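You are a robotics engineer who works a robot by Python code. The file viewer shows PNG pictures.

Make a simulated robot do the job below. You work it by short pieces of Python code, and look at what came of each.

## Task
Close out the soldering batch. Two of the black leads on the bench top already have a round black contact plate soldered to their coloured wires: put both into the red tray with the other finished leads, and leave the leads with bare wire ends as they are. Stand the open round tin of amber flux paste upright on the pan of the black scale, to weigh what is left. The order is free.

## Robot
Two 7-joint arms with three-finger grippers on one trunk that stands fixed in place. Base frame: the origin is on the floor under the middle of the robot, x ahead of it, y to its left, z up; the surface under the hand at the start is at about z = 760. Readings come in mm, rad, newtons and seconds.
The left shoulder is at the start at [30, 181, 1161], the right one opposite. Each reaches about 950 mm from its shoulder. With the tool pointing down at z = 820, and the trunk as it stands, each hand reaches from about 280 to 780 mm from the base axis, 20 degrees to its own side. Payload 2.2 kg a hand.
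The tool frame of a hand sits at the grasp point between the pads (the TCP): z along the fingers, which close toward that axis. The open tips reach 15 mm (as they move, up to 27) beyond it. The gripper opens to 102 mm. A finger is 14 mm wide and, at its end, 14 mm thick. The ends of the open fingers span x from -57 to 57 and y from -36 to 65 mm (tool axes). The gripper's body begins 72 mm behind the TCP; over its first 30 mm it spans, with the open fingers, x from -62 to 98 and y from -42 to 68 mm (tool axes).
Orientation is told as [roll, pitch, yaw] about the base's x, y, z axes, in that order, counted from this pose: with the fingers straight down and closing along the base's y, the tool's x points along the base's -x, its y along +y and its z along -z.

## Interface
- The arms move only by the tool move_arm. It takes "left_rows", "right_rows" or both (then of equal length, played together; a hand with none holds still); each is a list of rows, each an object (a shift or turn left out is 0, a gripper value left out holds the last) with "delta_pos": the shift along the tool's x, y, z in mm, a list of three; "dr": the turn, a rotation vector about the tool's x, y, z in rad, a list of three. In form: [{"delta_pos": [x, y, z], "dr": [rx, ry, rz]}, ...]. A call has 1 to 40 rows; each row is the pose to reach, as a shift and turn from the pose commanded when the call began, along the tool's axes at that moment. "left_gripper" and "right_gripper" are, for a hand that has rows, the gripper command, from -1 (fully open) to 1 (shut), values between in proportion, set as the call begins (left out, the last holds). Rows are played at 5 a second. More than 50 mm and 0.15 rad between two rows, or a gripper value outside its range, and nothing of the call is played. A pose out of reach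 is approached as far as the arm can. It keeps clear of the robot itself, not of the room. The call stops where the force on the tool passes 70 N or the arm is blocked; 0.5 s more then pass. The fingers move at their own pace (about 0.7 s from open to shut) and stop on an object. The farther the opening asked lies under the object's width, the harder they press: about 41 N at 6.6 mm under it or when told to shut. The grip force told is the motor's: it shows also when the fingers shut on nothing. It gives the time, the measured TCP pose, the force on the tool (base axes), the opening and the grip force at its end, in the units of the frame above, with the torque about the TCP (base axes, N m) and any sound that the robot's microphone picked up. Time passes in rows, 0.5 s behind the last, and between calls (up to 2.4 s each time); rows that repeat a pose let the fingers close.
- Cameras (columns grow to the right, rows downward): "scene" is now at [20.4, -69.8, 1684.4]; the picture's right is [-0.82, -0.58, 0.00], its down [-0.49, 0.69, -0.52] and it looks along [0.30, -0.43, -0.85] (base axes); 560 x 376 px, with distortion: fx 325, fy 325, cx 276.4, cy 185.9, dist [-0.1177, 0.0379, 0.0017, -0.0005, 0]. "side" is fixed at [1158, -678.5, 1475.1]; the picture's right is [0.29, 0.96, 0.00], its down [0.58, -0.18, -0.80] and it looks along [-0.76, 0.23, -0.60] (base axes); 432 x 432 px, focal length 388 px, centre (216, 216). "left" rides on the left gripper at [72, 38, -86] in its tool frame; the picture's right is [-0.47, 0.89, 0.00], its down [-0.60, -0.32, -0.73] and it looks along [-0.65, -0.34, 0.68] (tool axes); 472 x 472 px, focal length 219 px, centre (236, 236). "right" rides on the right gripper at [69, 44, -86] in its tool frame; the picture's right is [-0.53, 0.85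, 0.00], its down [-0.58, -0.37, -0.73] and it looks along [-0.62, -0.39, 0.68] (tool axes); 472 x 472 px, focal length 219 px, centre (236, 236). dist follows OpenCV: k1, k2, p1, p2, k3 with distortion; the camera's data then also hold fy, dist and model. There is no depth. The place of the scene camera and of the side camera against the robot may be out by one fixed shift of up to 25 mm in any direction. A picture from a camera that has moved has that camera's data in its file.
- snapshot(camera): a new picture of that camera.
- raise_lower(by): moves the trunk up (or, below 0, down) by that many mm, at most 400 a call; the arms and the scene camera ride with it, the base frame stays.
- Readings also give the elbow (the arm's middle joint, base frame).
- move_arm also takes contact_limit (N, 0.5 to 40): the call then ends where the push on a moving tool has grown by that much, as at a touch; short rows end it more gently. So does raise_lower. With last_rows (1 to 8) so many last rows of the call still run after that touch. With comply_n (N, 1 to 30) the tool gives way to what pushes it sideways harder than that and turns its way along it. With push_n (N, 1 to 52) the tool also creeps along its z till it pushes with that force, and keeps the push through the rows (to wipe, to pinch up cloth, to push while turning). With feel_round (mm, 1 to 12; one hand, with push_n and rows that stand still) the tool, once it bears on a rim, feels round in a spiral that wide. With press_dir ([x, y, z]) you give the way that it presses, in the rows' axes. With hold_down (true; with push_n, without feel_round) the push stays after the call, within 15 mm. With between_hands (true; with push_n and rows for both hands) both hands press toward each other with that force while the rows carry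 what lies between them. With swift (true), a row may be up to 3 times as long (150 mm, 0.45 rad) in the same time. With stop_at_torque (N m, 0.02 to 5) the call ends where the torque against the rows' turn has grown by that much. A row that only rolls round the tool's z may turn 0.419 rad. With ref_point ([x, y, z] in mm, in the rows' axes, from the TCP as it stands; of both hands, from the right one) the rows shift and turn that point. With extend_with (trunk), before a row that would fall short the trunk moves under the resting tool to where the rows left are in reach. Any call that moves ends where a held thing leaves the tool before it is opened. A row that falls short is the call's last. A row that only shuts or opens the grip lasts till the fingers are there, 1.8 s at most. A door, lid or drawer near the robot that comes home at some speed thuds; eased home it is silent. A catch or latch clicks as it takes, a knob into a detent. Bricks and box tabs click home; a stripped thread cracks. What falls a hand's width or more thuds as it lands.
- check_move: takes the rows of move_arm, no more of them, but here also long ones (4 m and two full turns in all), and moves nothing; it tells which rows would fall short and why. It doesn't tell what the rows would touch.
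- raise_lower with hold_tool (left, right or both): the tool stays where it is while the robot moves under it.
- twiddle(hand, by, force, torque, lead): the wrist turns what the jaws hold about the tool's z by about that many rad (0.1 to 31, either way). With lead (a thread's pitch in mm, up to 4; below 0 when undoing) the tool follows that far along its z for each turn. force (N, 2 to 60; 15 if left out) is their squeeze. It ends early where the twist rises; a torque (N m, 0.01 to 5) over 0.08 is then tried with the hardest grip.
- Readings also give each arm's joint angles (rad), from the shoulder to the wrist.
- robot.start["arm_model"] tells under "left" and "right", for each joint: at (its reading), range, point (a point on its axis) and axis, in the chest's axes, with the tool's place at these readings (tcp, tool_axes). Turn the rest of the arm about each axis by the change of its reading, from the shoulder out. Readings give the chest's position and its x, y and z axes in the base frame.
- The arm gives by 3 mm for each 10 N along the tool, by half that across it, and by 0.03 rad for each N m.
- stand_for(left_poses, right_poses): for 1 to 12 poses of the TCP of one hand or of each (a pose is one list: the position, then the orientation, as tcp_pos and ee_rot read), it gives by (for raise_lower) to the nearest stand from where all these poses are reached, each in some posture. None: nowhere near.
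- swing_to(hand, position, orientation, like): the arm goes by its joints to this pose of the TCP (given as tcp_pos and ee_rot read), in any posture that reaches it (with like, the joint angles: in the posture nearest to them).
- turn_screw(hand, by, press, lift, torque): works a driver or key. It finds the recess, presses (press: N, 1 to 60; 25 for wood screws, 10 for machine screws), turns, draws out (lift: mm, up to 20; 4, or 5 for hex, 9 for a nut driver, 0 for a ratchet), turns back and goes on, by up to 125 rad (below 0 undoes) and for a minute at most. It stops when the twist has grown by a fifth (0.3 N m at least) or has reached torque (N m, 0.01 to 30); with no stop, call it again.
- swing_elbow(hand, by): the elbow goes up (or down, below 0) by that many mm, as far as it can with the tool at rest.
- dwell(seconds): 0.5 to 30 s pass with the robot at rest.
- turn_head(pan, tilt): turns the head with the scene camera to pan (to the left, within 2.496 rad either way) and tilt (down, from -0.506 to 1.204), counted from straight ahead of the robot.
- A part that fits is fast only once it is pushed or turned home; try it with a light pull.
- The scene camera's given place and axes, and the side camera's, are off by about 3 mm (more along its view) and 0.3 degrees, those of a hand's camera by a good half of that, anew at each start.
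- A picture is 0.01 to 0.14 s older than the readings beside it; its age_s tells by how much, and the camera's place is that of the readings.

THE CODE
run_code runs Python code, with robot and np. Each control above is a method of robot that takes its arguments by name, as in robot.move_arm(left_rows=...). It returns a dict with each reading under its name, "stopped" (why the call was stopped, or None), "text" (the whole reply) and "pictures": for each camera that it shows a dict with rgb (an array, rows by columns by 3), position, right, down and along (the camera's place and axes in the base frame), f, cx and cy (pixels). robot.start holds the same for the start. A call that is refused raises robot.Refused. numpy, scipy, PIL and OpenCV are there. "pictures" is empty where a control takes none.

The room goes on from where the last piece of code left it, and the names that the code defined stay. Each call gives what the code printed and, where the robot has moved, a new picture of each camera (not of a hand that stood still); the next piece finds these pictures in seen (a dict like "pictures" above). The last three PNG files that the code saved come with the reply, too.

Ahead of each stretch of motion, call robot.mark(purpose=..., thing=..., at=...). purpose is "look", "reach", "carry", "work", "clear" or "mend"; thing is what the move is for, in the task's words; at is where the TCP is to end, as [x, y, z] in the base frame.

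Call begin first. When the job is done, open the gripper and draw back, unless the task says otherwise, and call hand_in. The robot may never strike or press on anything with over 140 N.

Request:
begin()

```text
The code runs in /workdir/runs/start0.
clock: 0.0
left_tcp_pos: [493.3, -49.7, 1086.7]
left_ee_rot: [0.002, 0.0, 0.0]
left_force: [-0.1, 0.3, 0.8]
left_ft_torque: [0.0, -0.02, 0.01]
left_gripper_width: 100.2
left_finger_force: 0.1
left_joint angles: [-0.527, 0.492, 0.304, 1.497, -0.347, 1.054, 0.733]
left_elbow: [249.6, 153.0, 1458.1]
right_tcp_pos: [40.5, -609.0, 1030.9]
right_ee_rot: [0.0, 0.002, 0.0]
right_force: [0.3, 0.4, -0.1]
right_ft_torque: [0.01, -0.02, -0.02]
right_gripper_width: 99.4
right_finger_force: 0.0
right_joint angles: [1.55, -0.154, 0.323, 1.869, -0.01, 0.75, -1.543]
right_elbow: [30.5, -347.3, 1486.1]
trunk travel left (down, up): [-245.0, 295.0]
chest position: [2.4, -2.0, 1159.1]
chest axes: [[1.0, -0.0004, -0.0018], [0.0004, 1.0, 0.0018], [0.0018, -0.0018, 1.0]]
head pan, tilt: [-0.953, 1.016]
at 0 s; pictures: scene, right, left, side
```

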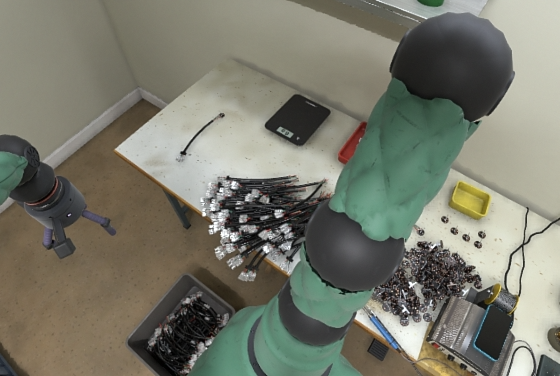

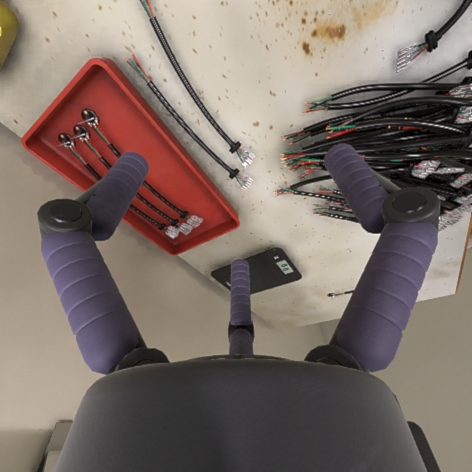

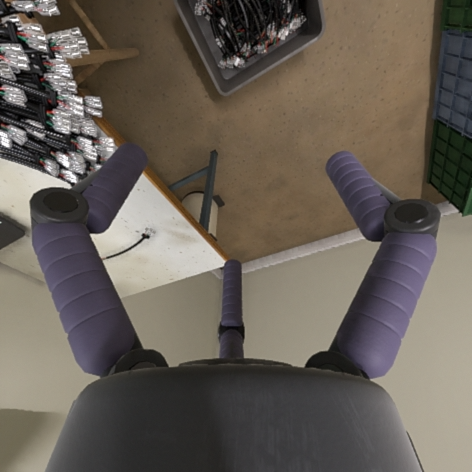

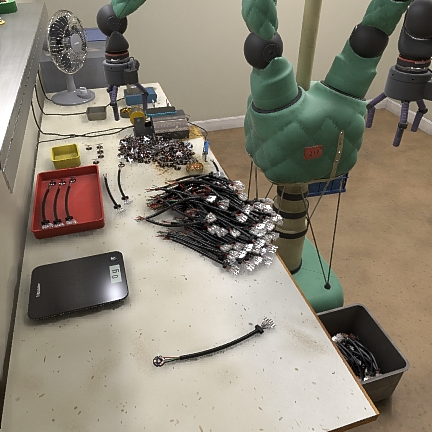

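```python
from PIL import Image
import cv2
print(robot.start.keys())
for k,v in robot.start.items():
    if k not in('pictures','text'): print(k,v)
P=robot.start['pictures']
for k,p in P.items():
    print(k,{a:b for a,b in p.items() if a!='rgb'})
def save(p,name,box=None,s=3):
    im=p['rgb'] if isinstance(p,dict) else p
    im=np.asarray(im)
    if box: im=im[box[1]:box[3],box[0]:box[2]]
    Image.fromarray(im).resize((int(im.shape[1]*s),int(im.shape[0]*s)),Image.LANCZOS).save(name)
save(P['side'],'a.png',None,3)
save(P['scene'],'b.png',None,2.5)
save(P['right'],'c.png',None,2.5)
```

```text
dict_keys(['stopped', 'text', 'clock', 'left_tcp_pos', 'left_ee_rot', 'left_force', 'left_ft_torque', 'left_gripper_width', 'left_finger_force', 'left_joint angles', 'left_elbow', 'right_tcp_pos', 'right_ee_rot', 'right_force', 'right_ft_torque', 'right_gripper_width', 'right_finger_force', 'right_joint angles', 'right_elbow', 'trunk travel left (down, up)', 'chest position', 'chest axes', 'head pan, tilt', 'pictures', 'arm_model'])
stopped None
clock 0.0
left_tcp_pos [493.3, -49.7, 1086.7]
left_ee_rot [0.002, 0.0, 0.0]
left_force [-0.1, 0.3, 0.8]
left_ft_torque [0.0, -0.02, 0.01]
left_gripper_width 100.2
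left_finger_force 0.1
left_joint angles [-0.527, 0.492, 0.304, 1.497, -0.347, 1.054, 0.733]
left_elbow [249.6, 153.0, 1458.1]
right_tcp_pos [40.5, -609.0, 1030.9]
right_ee_rot [0.0, 0.002, 0.0]
right_force [0.3, 0.4, -0.1]
right_ft_torque [0.01, -0.02, -0.02]
right_gripper_width 99.4
right_finger_force 0.0
right_joint angles [1.55, -0.154, 0.323, 1.869, -0.01, 0.75, -1.543]
right_elbow [30.5, -347.3, 1486.1]
trunk travel left (down, up) [-245.0, 295.0]
chest position [2.4, -2.0, 1159.1]
chest axes [[1.0, -0.0004, -0.0018], [0.0004, 1.0, 0.0018], [0.0018, -0.0018, 1.0]]
head pan, tilt [-0.953, 1.016]
arm_model {'left': {'at': [-0.52796, 0.49271, 0.30369, 1.49837, -0.34784, 1.05366, 0.73234], 'range': [[-2.25147, 2.25147], [-1.46608, 2.05949], [-0.45379, 1.65806], [0.03491, 2.56563], [-2.86234, 2.86234], [-2.00713, 2.00713], [-3.00197, 3.00197]], 'point': [[28.2, 125.6, -156.2], [27.9, 183.4, 1.1], [104.1, 198.3, 171.4], [242.4, 158.2, 296.9], [335.8, 91.7, 273.8], [488.1, -45.2, 158.5], [488.4, -45.4, 88.5]], 'axis': [[-0.0017, 0.3446, 0.9388], [0.5043, 0.8109, -0.2968], [0.5043, 0.8109, -0.2968], [0.5043, 0.8109, -0.2968], [-0.6481, 0.5825, 0.4906], [0.6686, 0.7436, 0.0002], [-0.0034, 0.0027, 1.0]], 'slides': [False, False, False, False, False, False, False], 'tcp': [488.9, -45.8, -70.0], 'tool_axes': [[-1.0, 0.0, -0.0034], [0.0, 1.0, -0.0027], [0.0034, -0.0027, -1.0]]}, 'right': {'at': [1.54915, -0.15307, 0.32341, 1.86977, -0.0096, 0.75032, -1.54322], 'range': [[-2.25147, 2.25147], [-1.46608, 2.05949], [-0.45379, 1.65806], [0.03491, 2.56563], [-2.86234, 2.86234], [-2.00713, 2.00713], [-3.00197, 3.00197]], 'point': [[28.2, -122.0, -155.7], [27.9, -179.1, 1.7], [26.9, -215.4, 185.4], [28.2, -341.2, 329.1], [30.8, -444.6, 274.5], [35.7, -605.3, 103.1], [35.8, -605.5, 33.1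]], 'axis': [[0.0017, 0.3412, -0.94], [0.9998, 0.0204, 0.0092], [0.9998, 0.0204, 0.0092], [0.9998, 0.0204, 0.0092], [0.0207, -0.6838, -0.7294], [0.9996, 0.0275, 0.0026], [0.0027, -0.003, -1.0]], 'slides': [False, False, False, False, False, False, False], 'tcp': [36.3, -606.0, -125.4], 'tool_axes': [[-1.0, 0.0001, -0.0027], [0.0001, 1.0, -0.003], [0.0027, -0.003, -1.0]]}}
scene {'position': array([  20.4,  -69.8, 1684.4]), 'right': array([-8.154e-01, -5.788e-01,  4.000e-04]), 'down': array([-0.4931,  0.6943, -0.5242]), 'along': array([ 0.3031, -0.4277, -0.8516]), 'f': 325.0, 'cx': 276.4, 'cy': 185.9, 'fy': 325.0, 'dist': array([-0.1177,  0.0379,  0.0017, -0.0005,  0.    ]), 'model': 'radial', 'age_s': 0.028}
right {'position': array([ -30.6, -566. , 1115.4]), 'right': array([5.346e-01, 8.452e-01, 3.000e-04]), 'down': array([ 0.5777, -0.3657,  0.7298]), 'along': array([ 0.6168, -0.3899, -0.6838]), 'f': 218.6, 'cx': 236.0, 'cy': 236.0, 'age_s': 0.038}
left {'position': array([ 420.7,  -11.5, 1173.7]), 'right': array([ 4.661e-01,  8.848e-01, -1.000e-04]), 'down': array([ 0.604 , -0.3181,  0.7307]), 'along': array([ 0.6464, -0.3407, -0.6827]), 'f': 218.6, 'cx': 236.0, 'cy': 236.0, 'age_s': 0.047}
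side {'position': array([1158. , -678.5, 1475.1]), 'right': array([0.294 , 0.9558, 0.    ]), 'down': array([ 0.5758, -0.1771, -0.7982]), 'along': array([-0.7629,  0.2347, -0.6025]), 'f': 387.7, 'cx': 216.0, 'cy': 216.0, 'age_s': 0.028}
at 0 s; pictures: a.png, b.png, c.png
```

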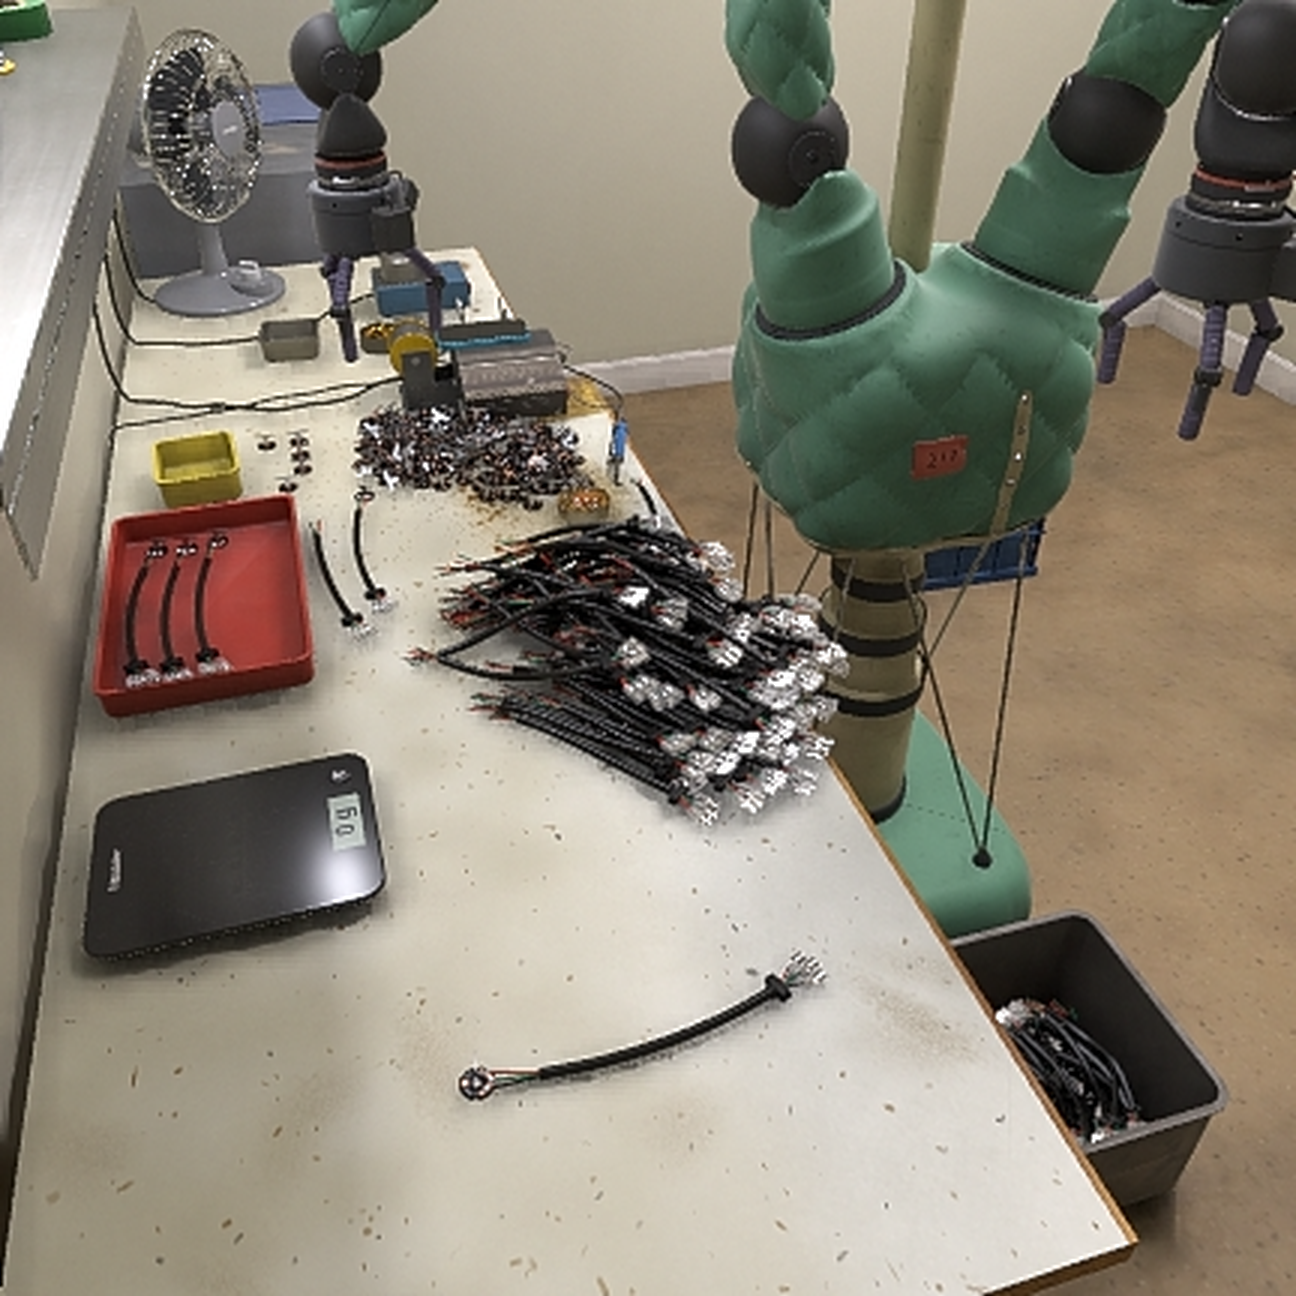

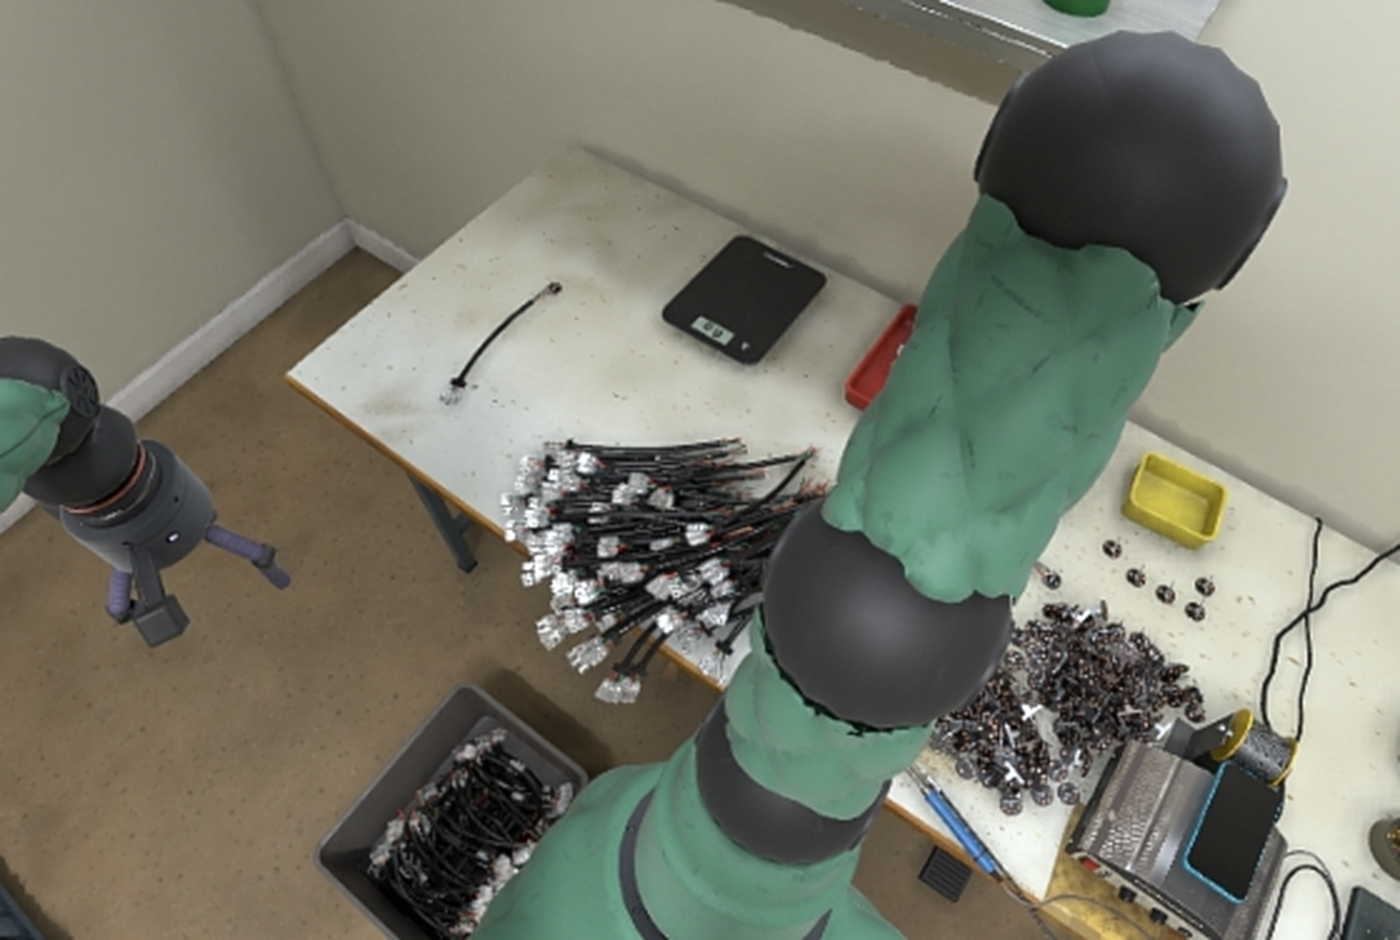

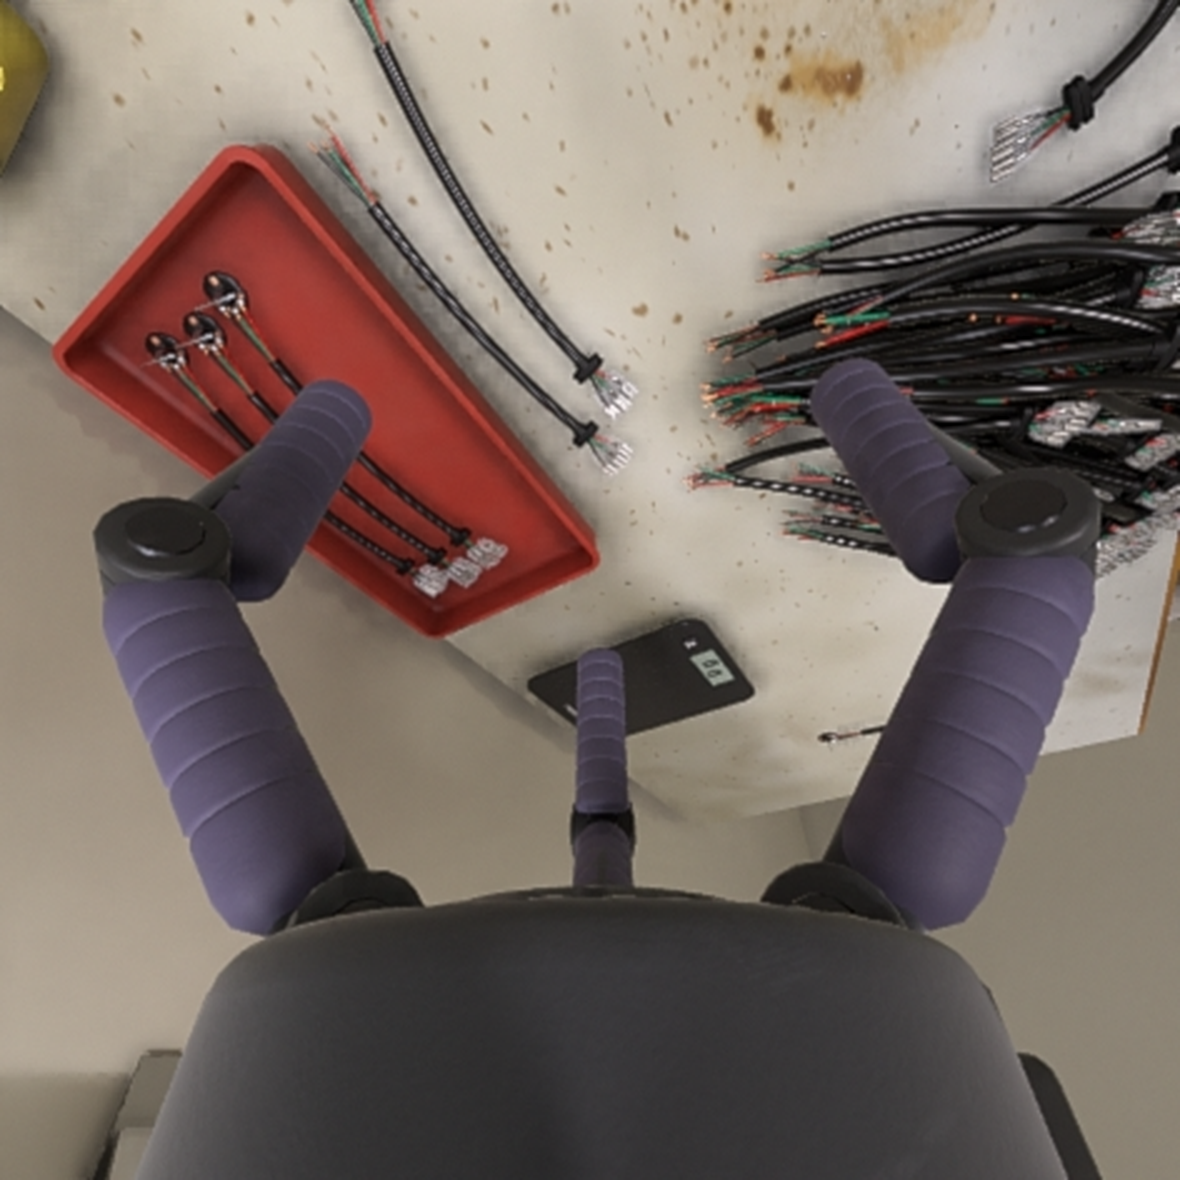

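```python
def ray(p,u,v):
    fx=p['f'];fy=p.get('fy',fx)
    if 'dist' in p and p['dist'] is not None:
        K=np.array([[fx,0,p['cx']],[0,fy,p['cy']],[0,0,1.]])
        x,y=cv2.undistortPoints(np.array([[[u,v]]],float),K,np.array(p['dist'],float))[0,0]
    else: x=(u-p['cx'])/fx;y=(v-p['cy'])/fy
    d=np.array(p['right'])*x+np.array(p['down'])*y+np.array(p['along'])
    return np.array(p['position'],float),d/np.linalg.norm(d)
def onz(p,u,v,z=760):
    o,d=ray(p,u,v); return o+d*(z-o[2])/d[2]
def proj(p,X):
    X=np.array(X,float)-p['position']
    c=np.array([X@p['right'],X@p['down'],X@p['along']])
    fx=p['f'];fy=p.get('fy',fx)
    if 'dist' in p:
        K=np.array([[fx,0,p['cx']],[0,fy,p['cy']],[0,0,1.]])
        return cv2.projectPoints(c[None],np.zeros(3),np.zeros(3),K,np.array(p['dist'],float))[0][0,0]
    return np.array([p['cx']+fx*c[0]/c[2],p['cy']+fy*c[1]/c[2]])
def tri(*obs):
    A=np.zeros((3,3));b=np.zeros(3);R=[]
    for p,u,v in obs:
        o,d=ray(p,u,v);M=np.eye(3)-np.outer(d,d);A+=M;b+=M@o;R.append((o,M))
    X=np.linalg.solve(A,b)
    return X.round(1),[round(float(np.linalg.norm(M@(X-o))),1) for o,M in R]
np.set_printoptions(suppress=True,precision=3)
sd,sc,rt,lf=P['side'],P['scene'],P['right'],P['left']
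print('plate1',tri((sd,476/3,1083/3),(sc,554/2.5,288/2.5),(rt,828/2.5,737/2.5)))
print('grom1',tri((sd,778/3,987/3),(sc,458/2.5,382/2.5),(lf,145,236)))
print('grom2',tri((sd,375/3,594/3),(rt,587/2.5,367/2.5)))
print('grom3',tri((sd,351/3,621/3),(rt,585/2.5,433/2.5)))
print('plate2',tri((sd,364/3,494/3),(sc,1051/2.5,578/2.5)))
print('display',tri((sd,346/3,821/3),(sc,712/2.5,331/2.5),(rt,712/2.5,668/2.5)))
print('tin',onz(sd,584/3,505/3,770))
print('corner',tri((sd,1135/3,1243/3),(sc,287/2.5,375/2.5),(rt,1143/2.5,733/2.5)))
save(sd,'a.png',(100,90,240,200),9)
save(sd,'b.png',(20,140,150,250),9)
save(lf,'c.png',None,2.5)
```

```text
plate1 (array([ 696.2, -657.9,  770.3]), [0.8, 8.8, 8.5])
grom1 (array([ 689.1, -438.1,  774.7]), [3.1, 9.2, 8.4])
grom2 (array([  99.5, -653.1,  777.3]), [2.6, 2.6])
grom3 (array([ 139.2, -681.3,  775. ]), [3.7, 3.7])
plate2 (array([-113.3, -644.8,  782.6]), [1.1, 1.1])
display (array([ 441.4, -716. ,  787.9]), [1.1, 6.6, 7.2])
tin [ -30.119 -393.475  770.   ]
corner (array([ 915.1, -303.7,  767. ]), [6.0, 10.0, 8.0])
at 0 s; pictures: a.png, b.png, c.png
```

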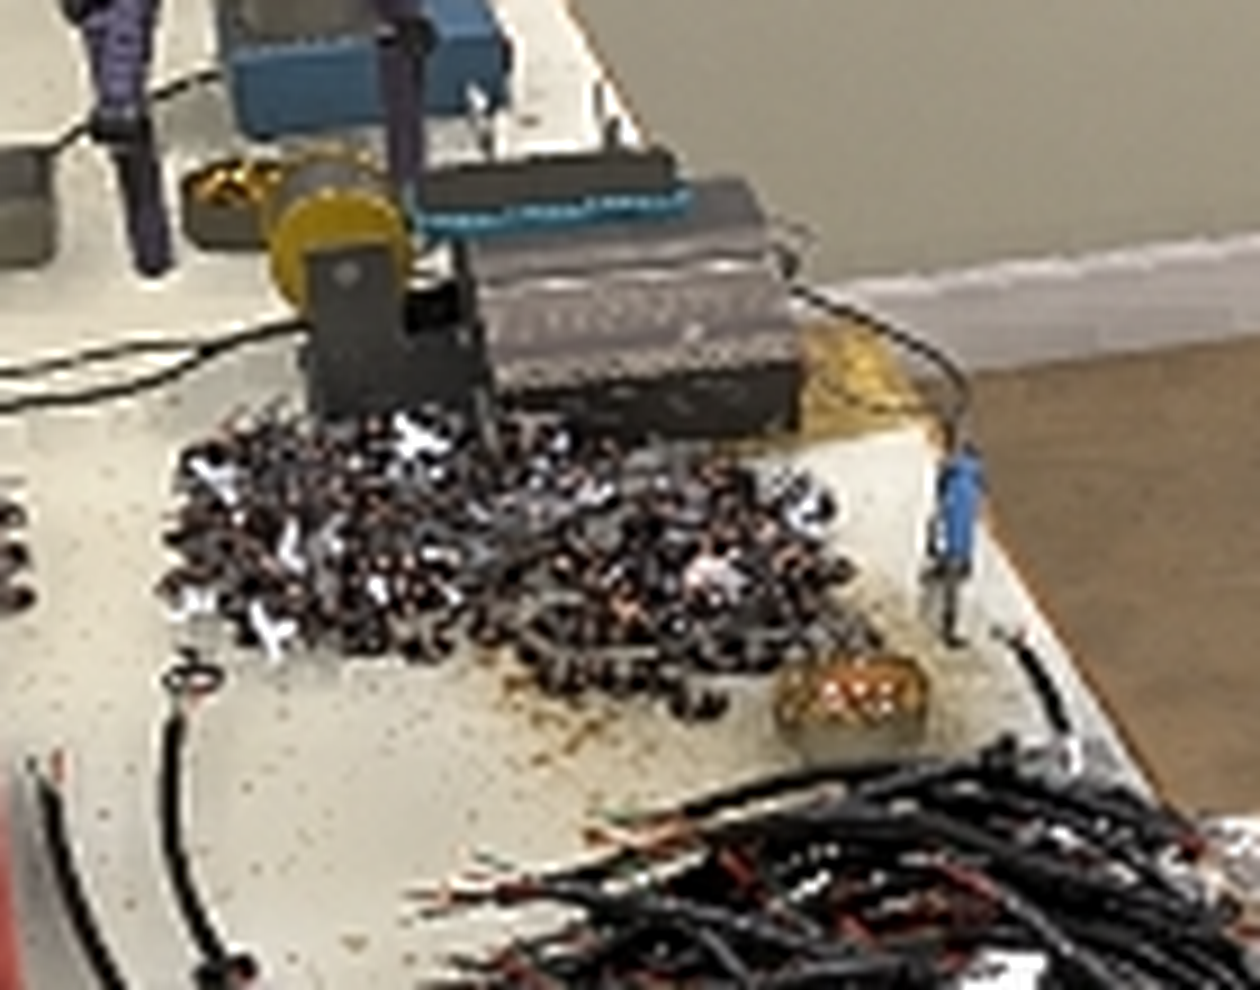

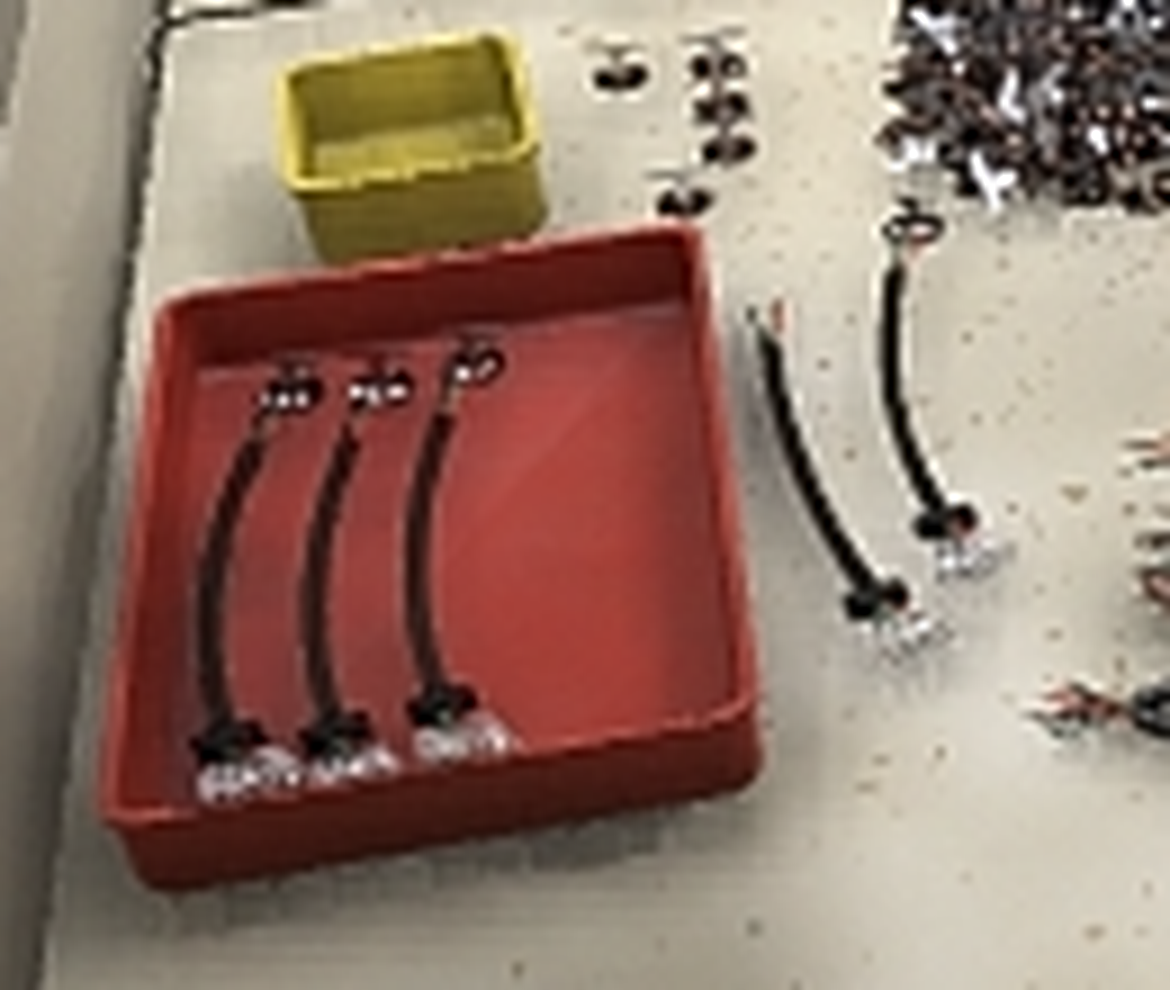

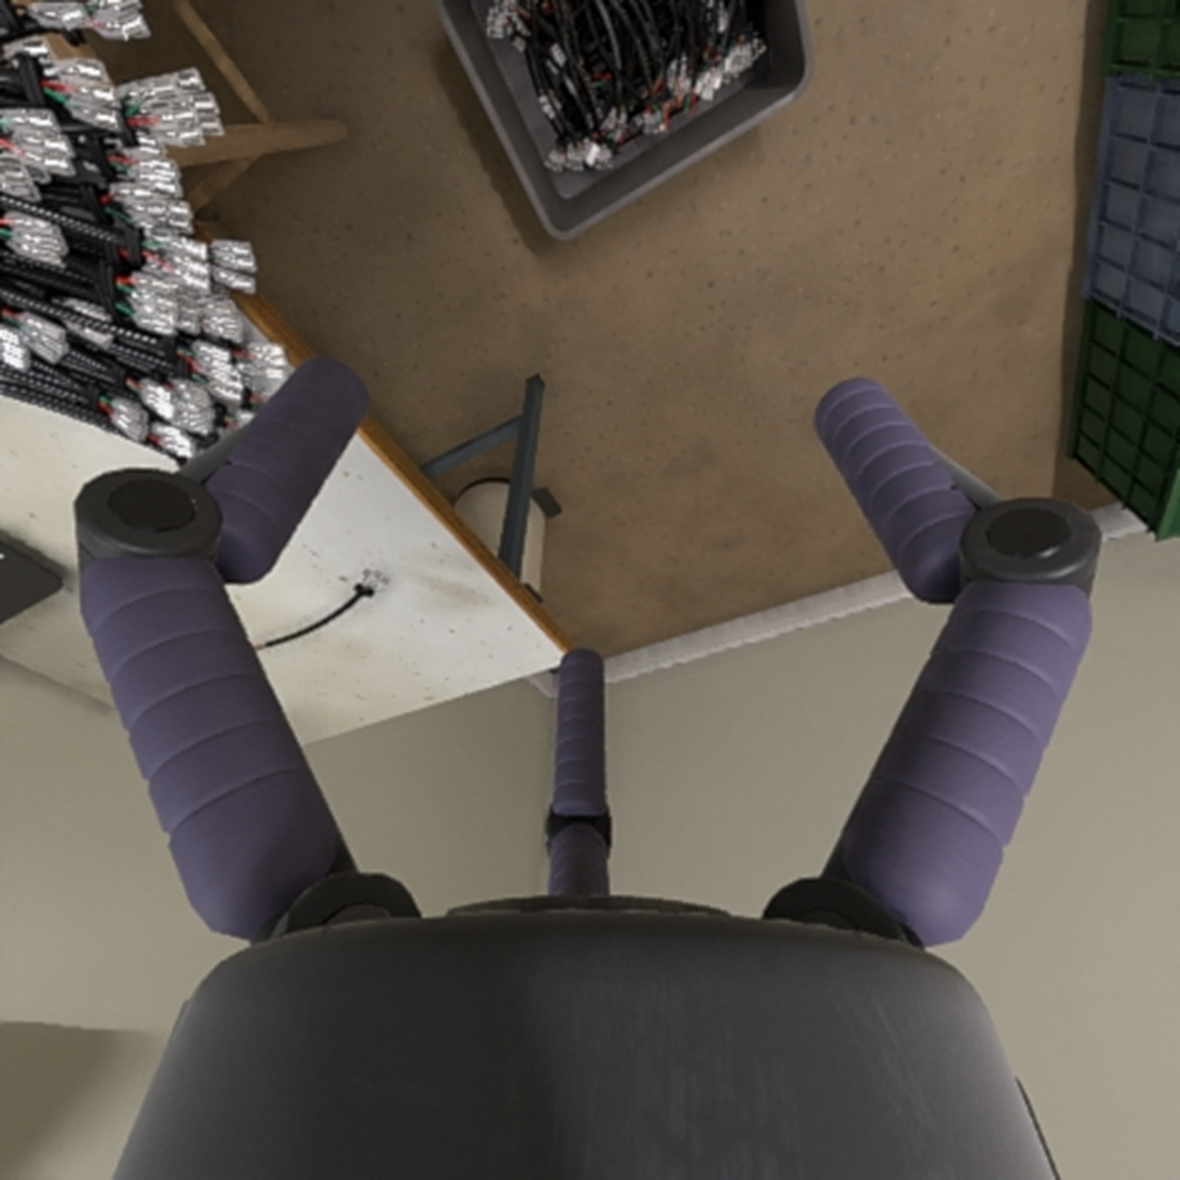

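```python
def snap(cam,n=1):
    ps=[]
    for i in range(n):
        r=robot.snapshot(camera=cam); ps.append(r['pictures'][cam])
    p=dict(ps[-1]); p['rgb']=np.clip(np.mean([np.asarray(q['rgb'],float) for q in ps],0),0,255).astype(np.uint8)
    return p
from PIL import ImageDraw
def zoom(p,name,box,s,step=10,pts=None):
    im=Image.fromarray(np.asarray(p['rgb'])[box[1]:box[3],box[0]:box[2]])
    im=im.resize((int(im.width*s),int(im.height*s)),Image.BICUBIC)
    d=ImageDraw.Draw(im)
    for u in range((box[0]+step-1)//step*step,box[2],step):
        x=(u-box[0])*s; d.line([(x,0),(x,8)],fill=(0,255,255)); d.text((x+2,8),str(u),fill=(0,0,255))
    for v in range((box[1]+step-1)//step*step,box[3],step):
        y=(v-box[1])*s; d.line([(0,y),(8,y)],fill=(0,255,255)); d.text((10,y),str(v),fill=(0,0,255))
    if pts is not None:
        for X in pts:
            u,v=proj(p,X); x=(u-box[0])*s;y=(v-box[1])*s
            d.ellipse([x-2,y-2,x+2,y+2],outline=(0,255,0))
    im.save(name)
def projN(p,X):
    X=np.asarray(X,float)-p['position']
    c=np.stack([X@p['right'],X@p['down'],X@p['along']],-1)
    x=c[...,0]/c[...,2];y=c[...,1]/c[...,2]
    if 'dist' in p:
        k1,k2,p1,p2,k3=p['dist'];r2=x*x+y*y;f=1+k1*r2+k2*r2*r2+k3*r2**3
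        x,y=x*f+2*p1*x*y+p2*(r2+2*x*x),y*f+p1*(r2+2*y*y)+2*p2*x*y
    u=p['cx']+p['f']*x;v=p['cy']+p.get('fy',p['f'])*y
    u=np.where(c[...,2]>0,u,-99)
    return u,v
def ortho(p,name,x0,x1,y0,y1,z=760,s=2,step=50):
    # picture right = +x, up = +y
    xs=np.arange(x0,x1,1/s);ys=np.arange(y1,y0,-1/s)
    X,Y=np.meshgrid(xs,ys);u,v=projN(p,np.stack([X,Y,np.full_like(X,z)],-1))
    im=cv2.remap(np.asarray(p['rgb']),(u-.5).astype(np.float32),(v-.5).astype(np.float32),cv2.INTER_CUBIC)
    im=Image.fromarray(im);d=ImageDraw.Draw(im,'RGBA')
    for x in range(int(np.ceil(x0/step))*step,x1,step):
        d.line([((x-x0)*s,0),((x-x0)*s,im.height)],fill=(0,200,255,90));d.text(((x-x0)*s+2,2),str(x),fill=(0,0,255))
    for y in range(int(np.ceil(y0/step))*step,y1,step):
        d.line([(0,(y1-y)*s),(im.width,(y1-y)*s)],fill=(0,200,255,90));d.text((2,(y1-y)*s+2),str(y),fill=(0,0,255))
    if name: im.save(name)
    return im
sd=snap('side',4);sc=snap('scene',4);rt=snap('right',3);lf=snap('left',2)
ortho(sd,'a.png',-300,950,-1000,-250,762,1.1)
ortho(sc,'b.png',-300,950,-1000,-250,762,1.1)
ortho(rt,'c.png',-300,950,-1000,-250,762,1.1)
```

```text
at 0 s; pictures: a.png, b.png, c.png
```

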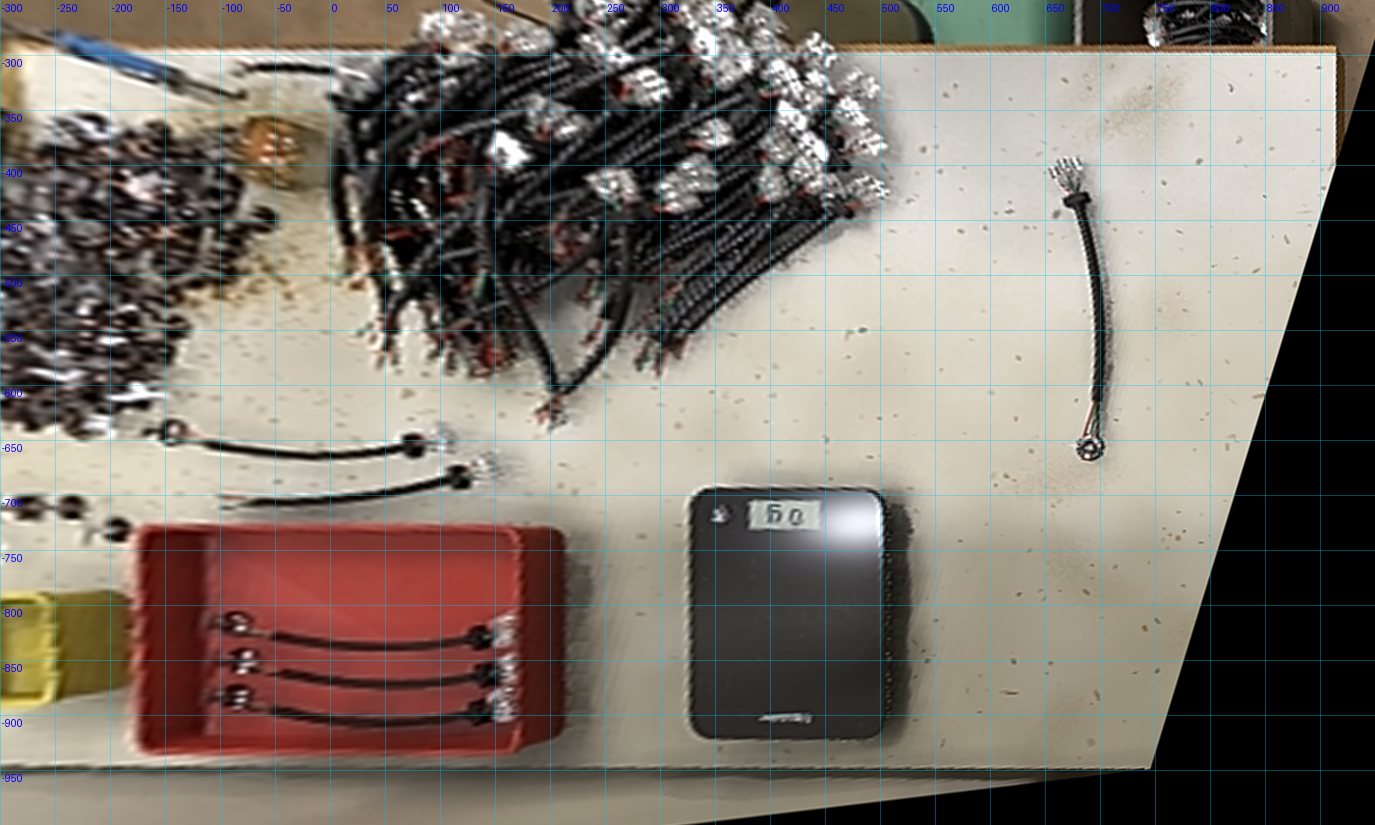

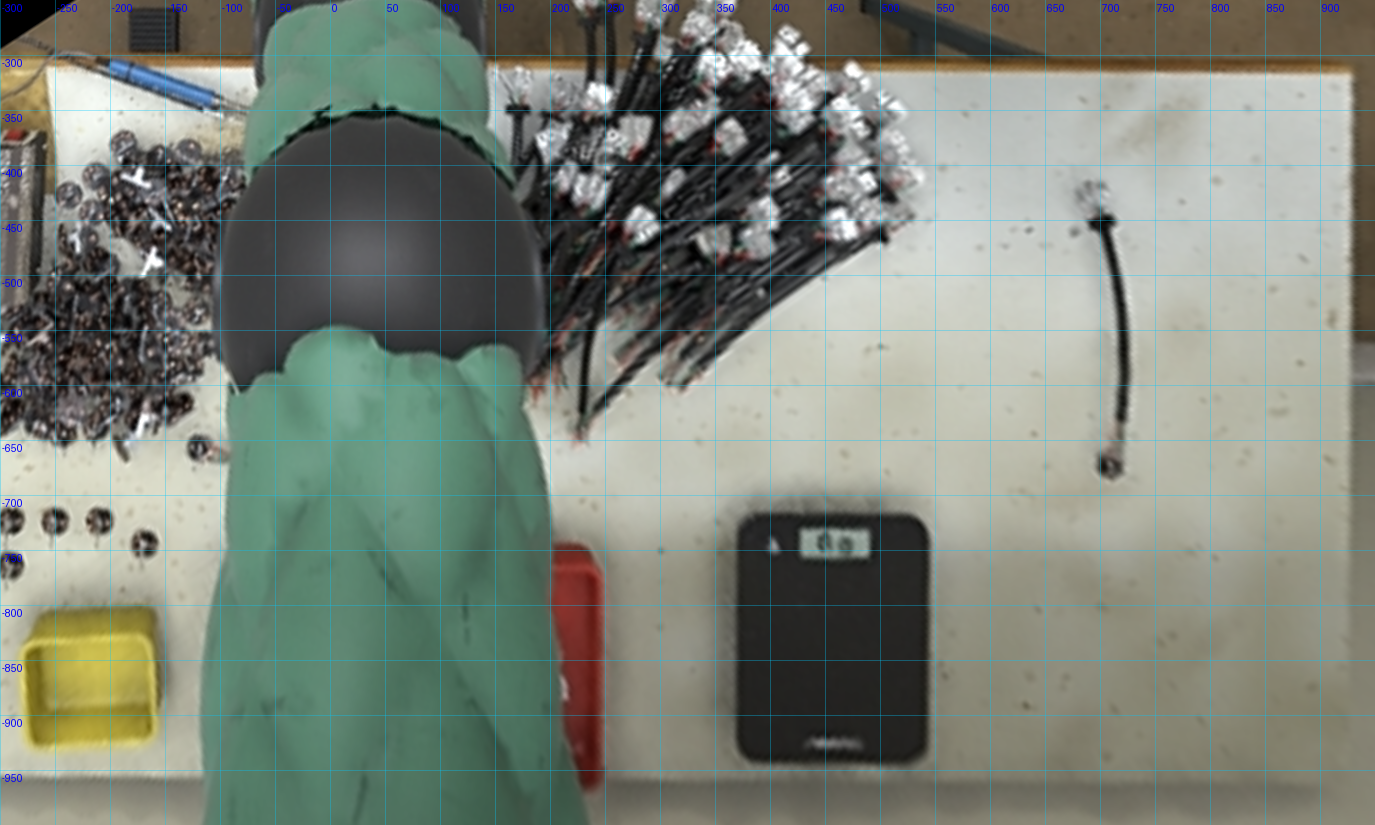

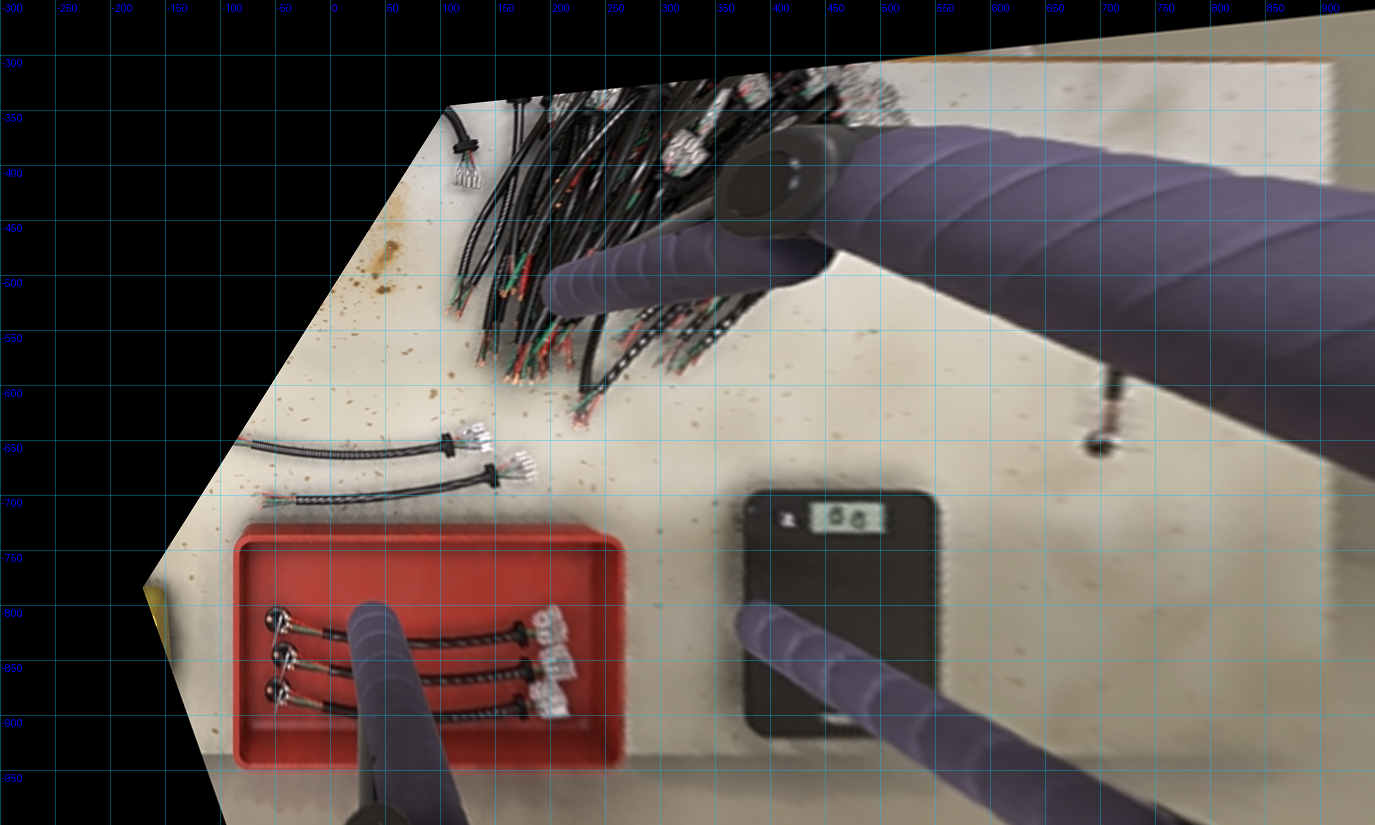

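```python
a=ortho(lf,None,450,950,-800,-250,762,1.3);b=ortho(rt,None,450,950,-800,-250,762,1.3)
im=Image.new('RGB',(a.width*2,a.height));im.paste(a,(0,0));im.paste(b,(a.width,0));im.save('a.png')
zoom(sd,'b.png',(0,0,170,220),5,20)
zoom(sc,'c.png',(260,0,560,130),4,20)
```

```text
at 0 s; pictures: a.png, b.png, c.png
```

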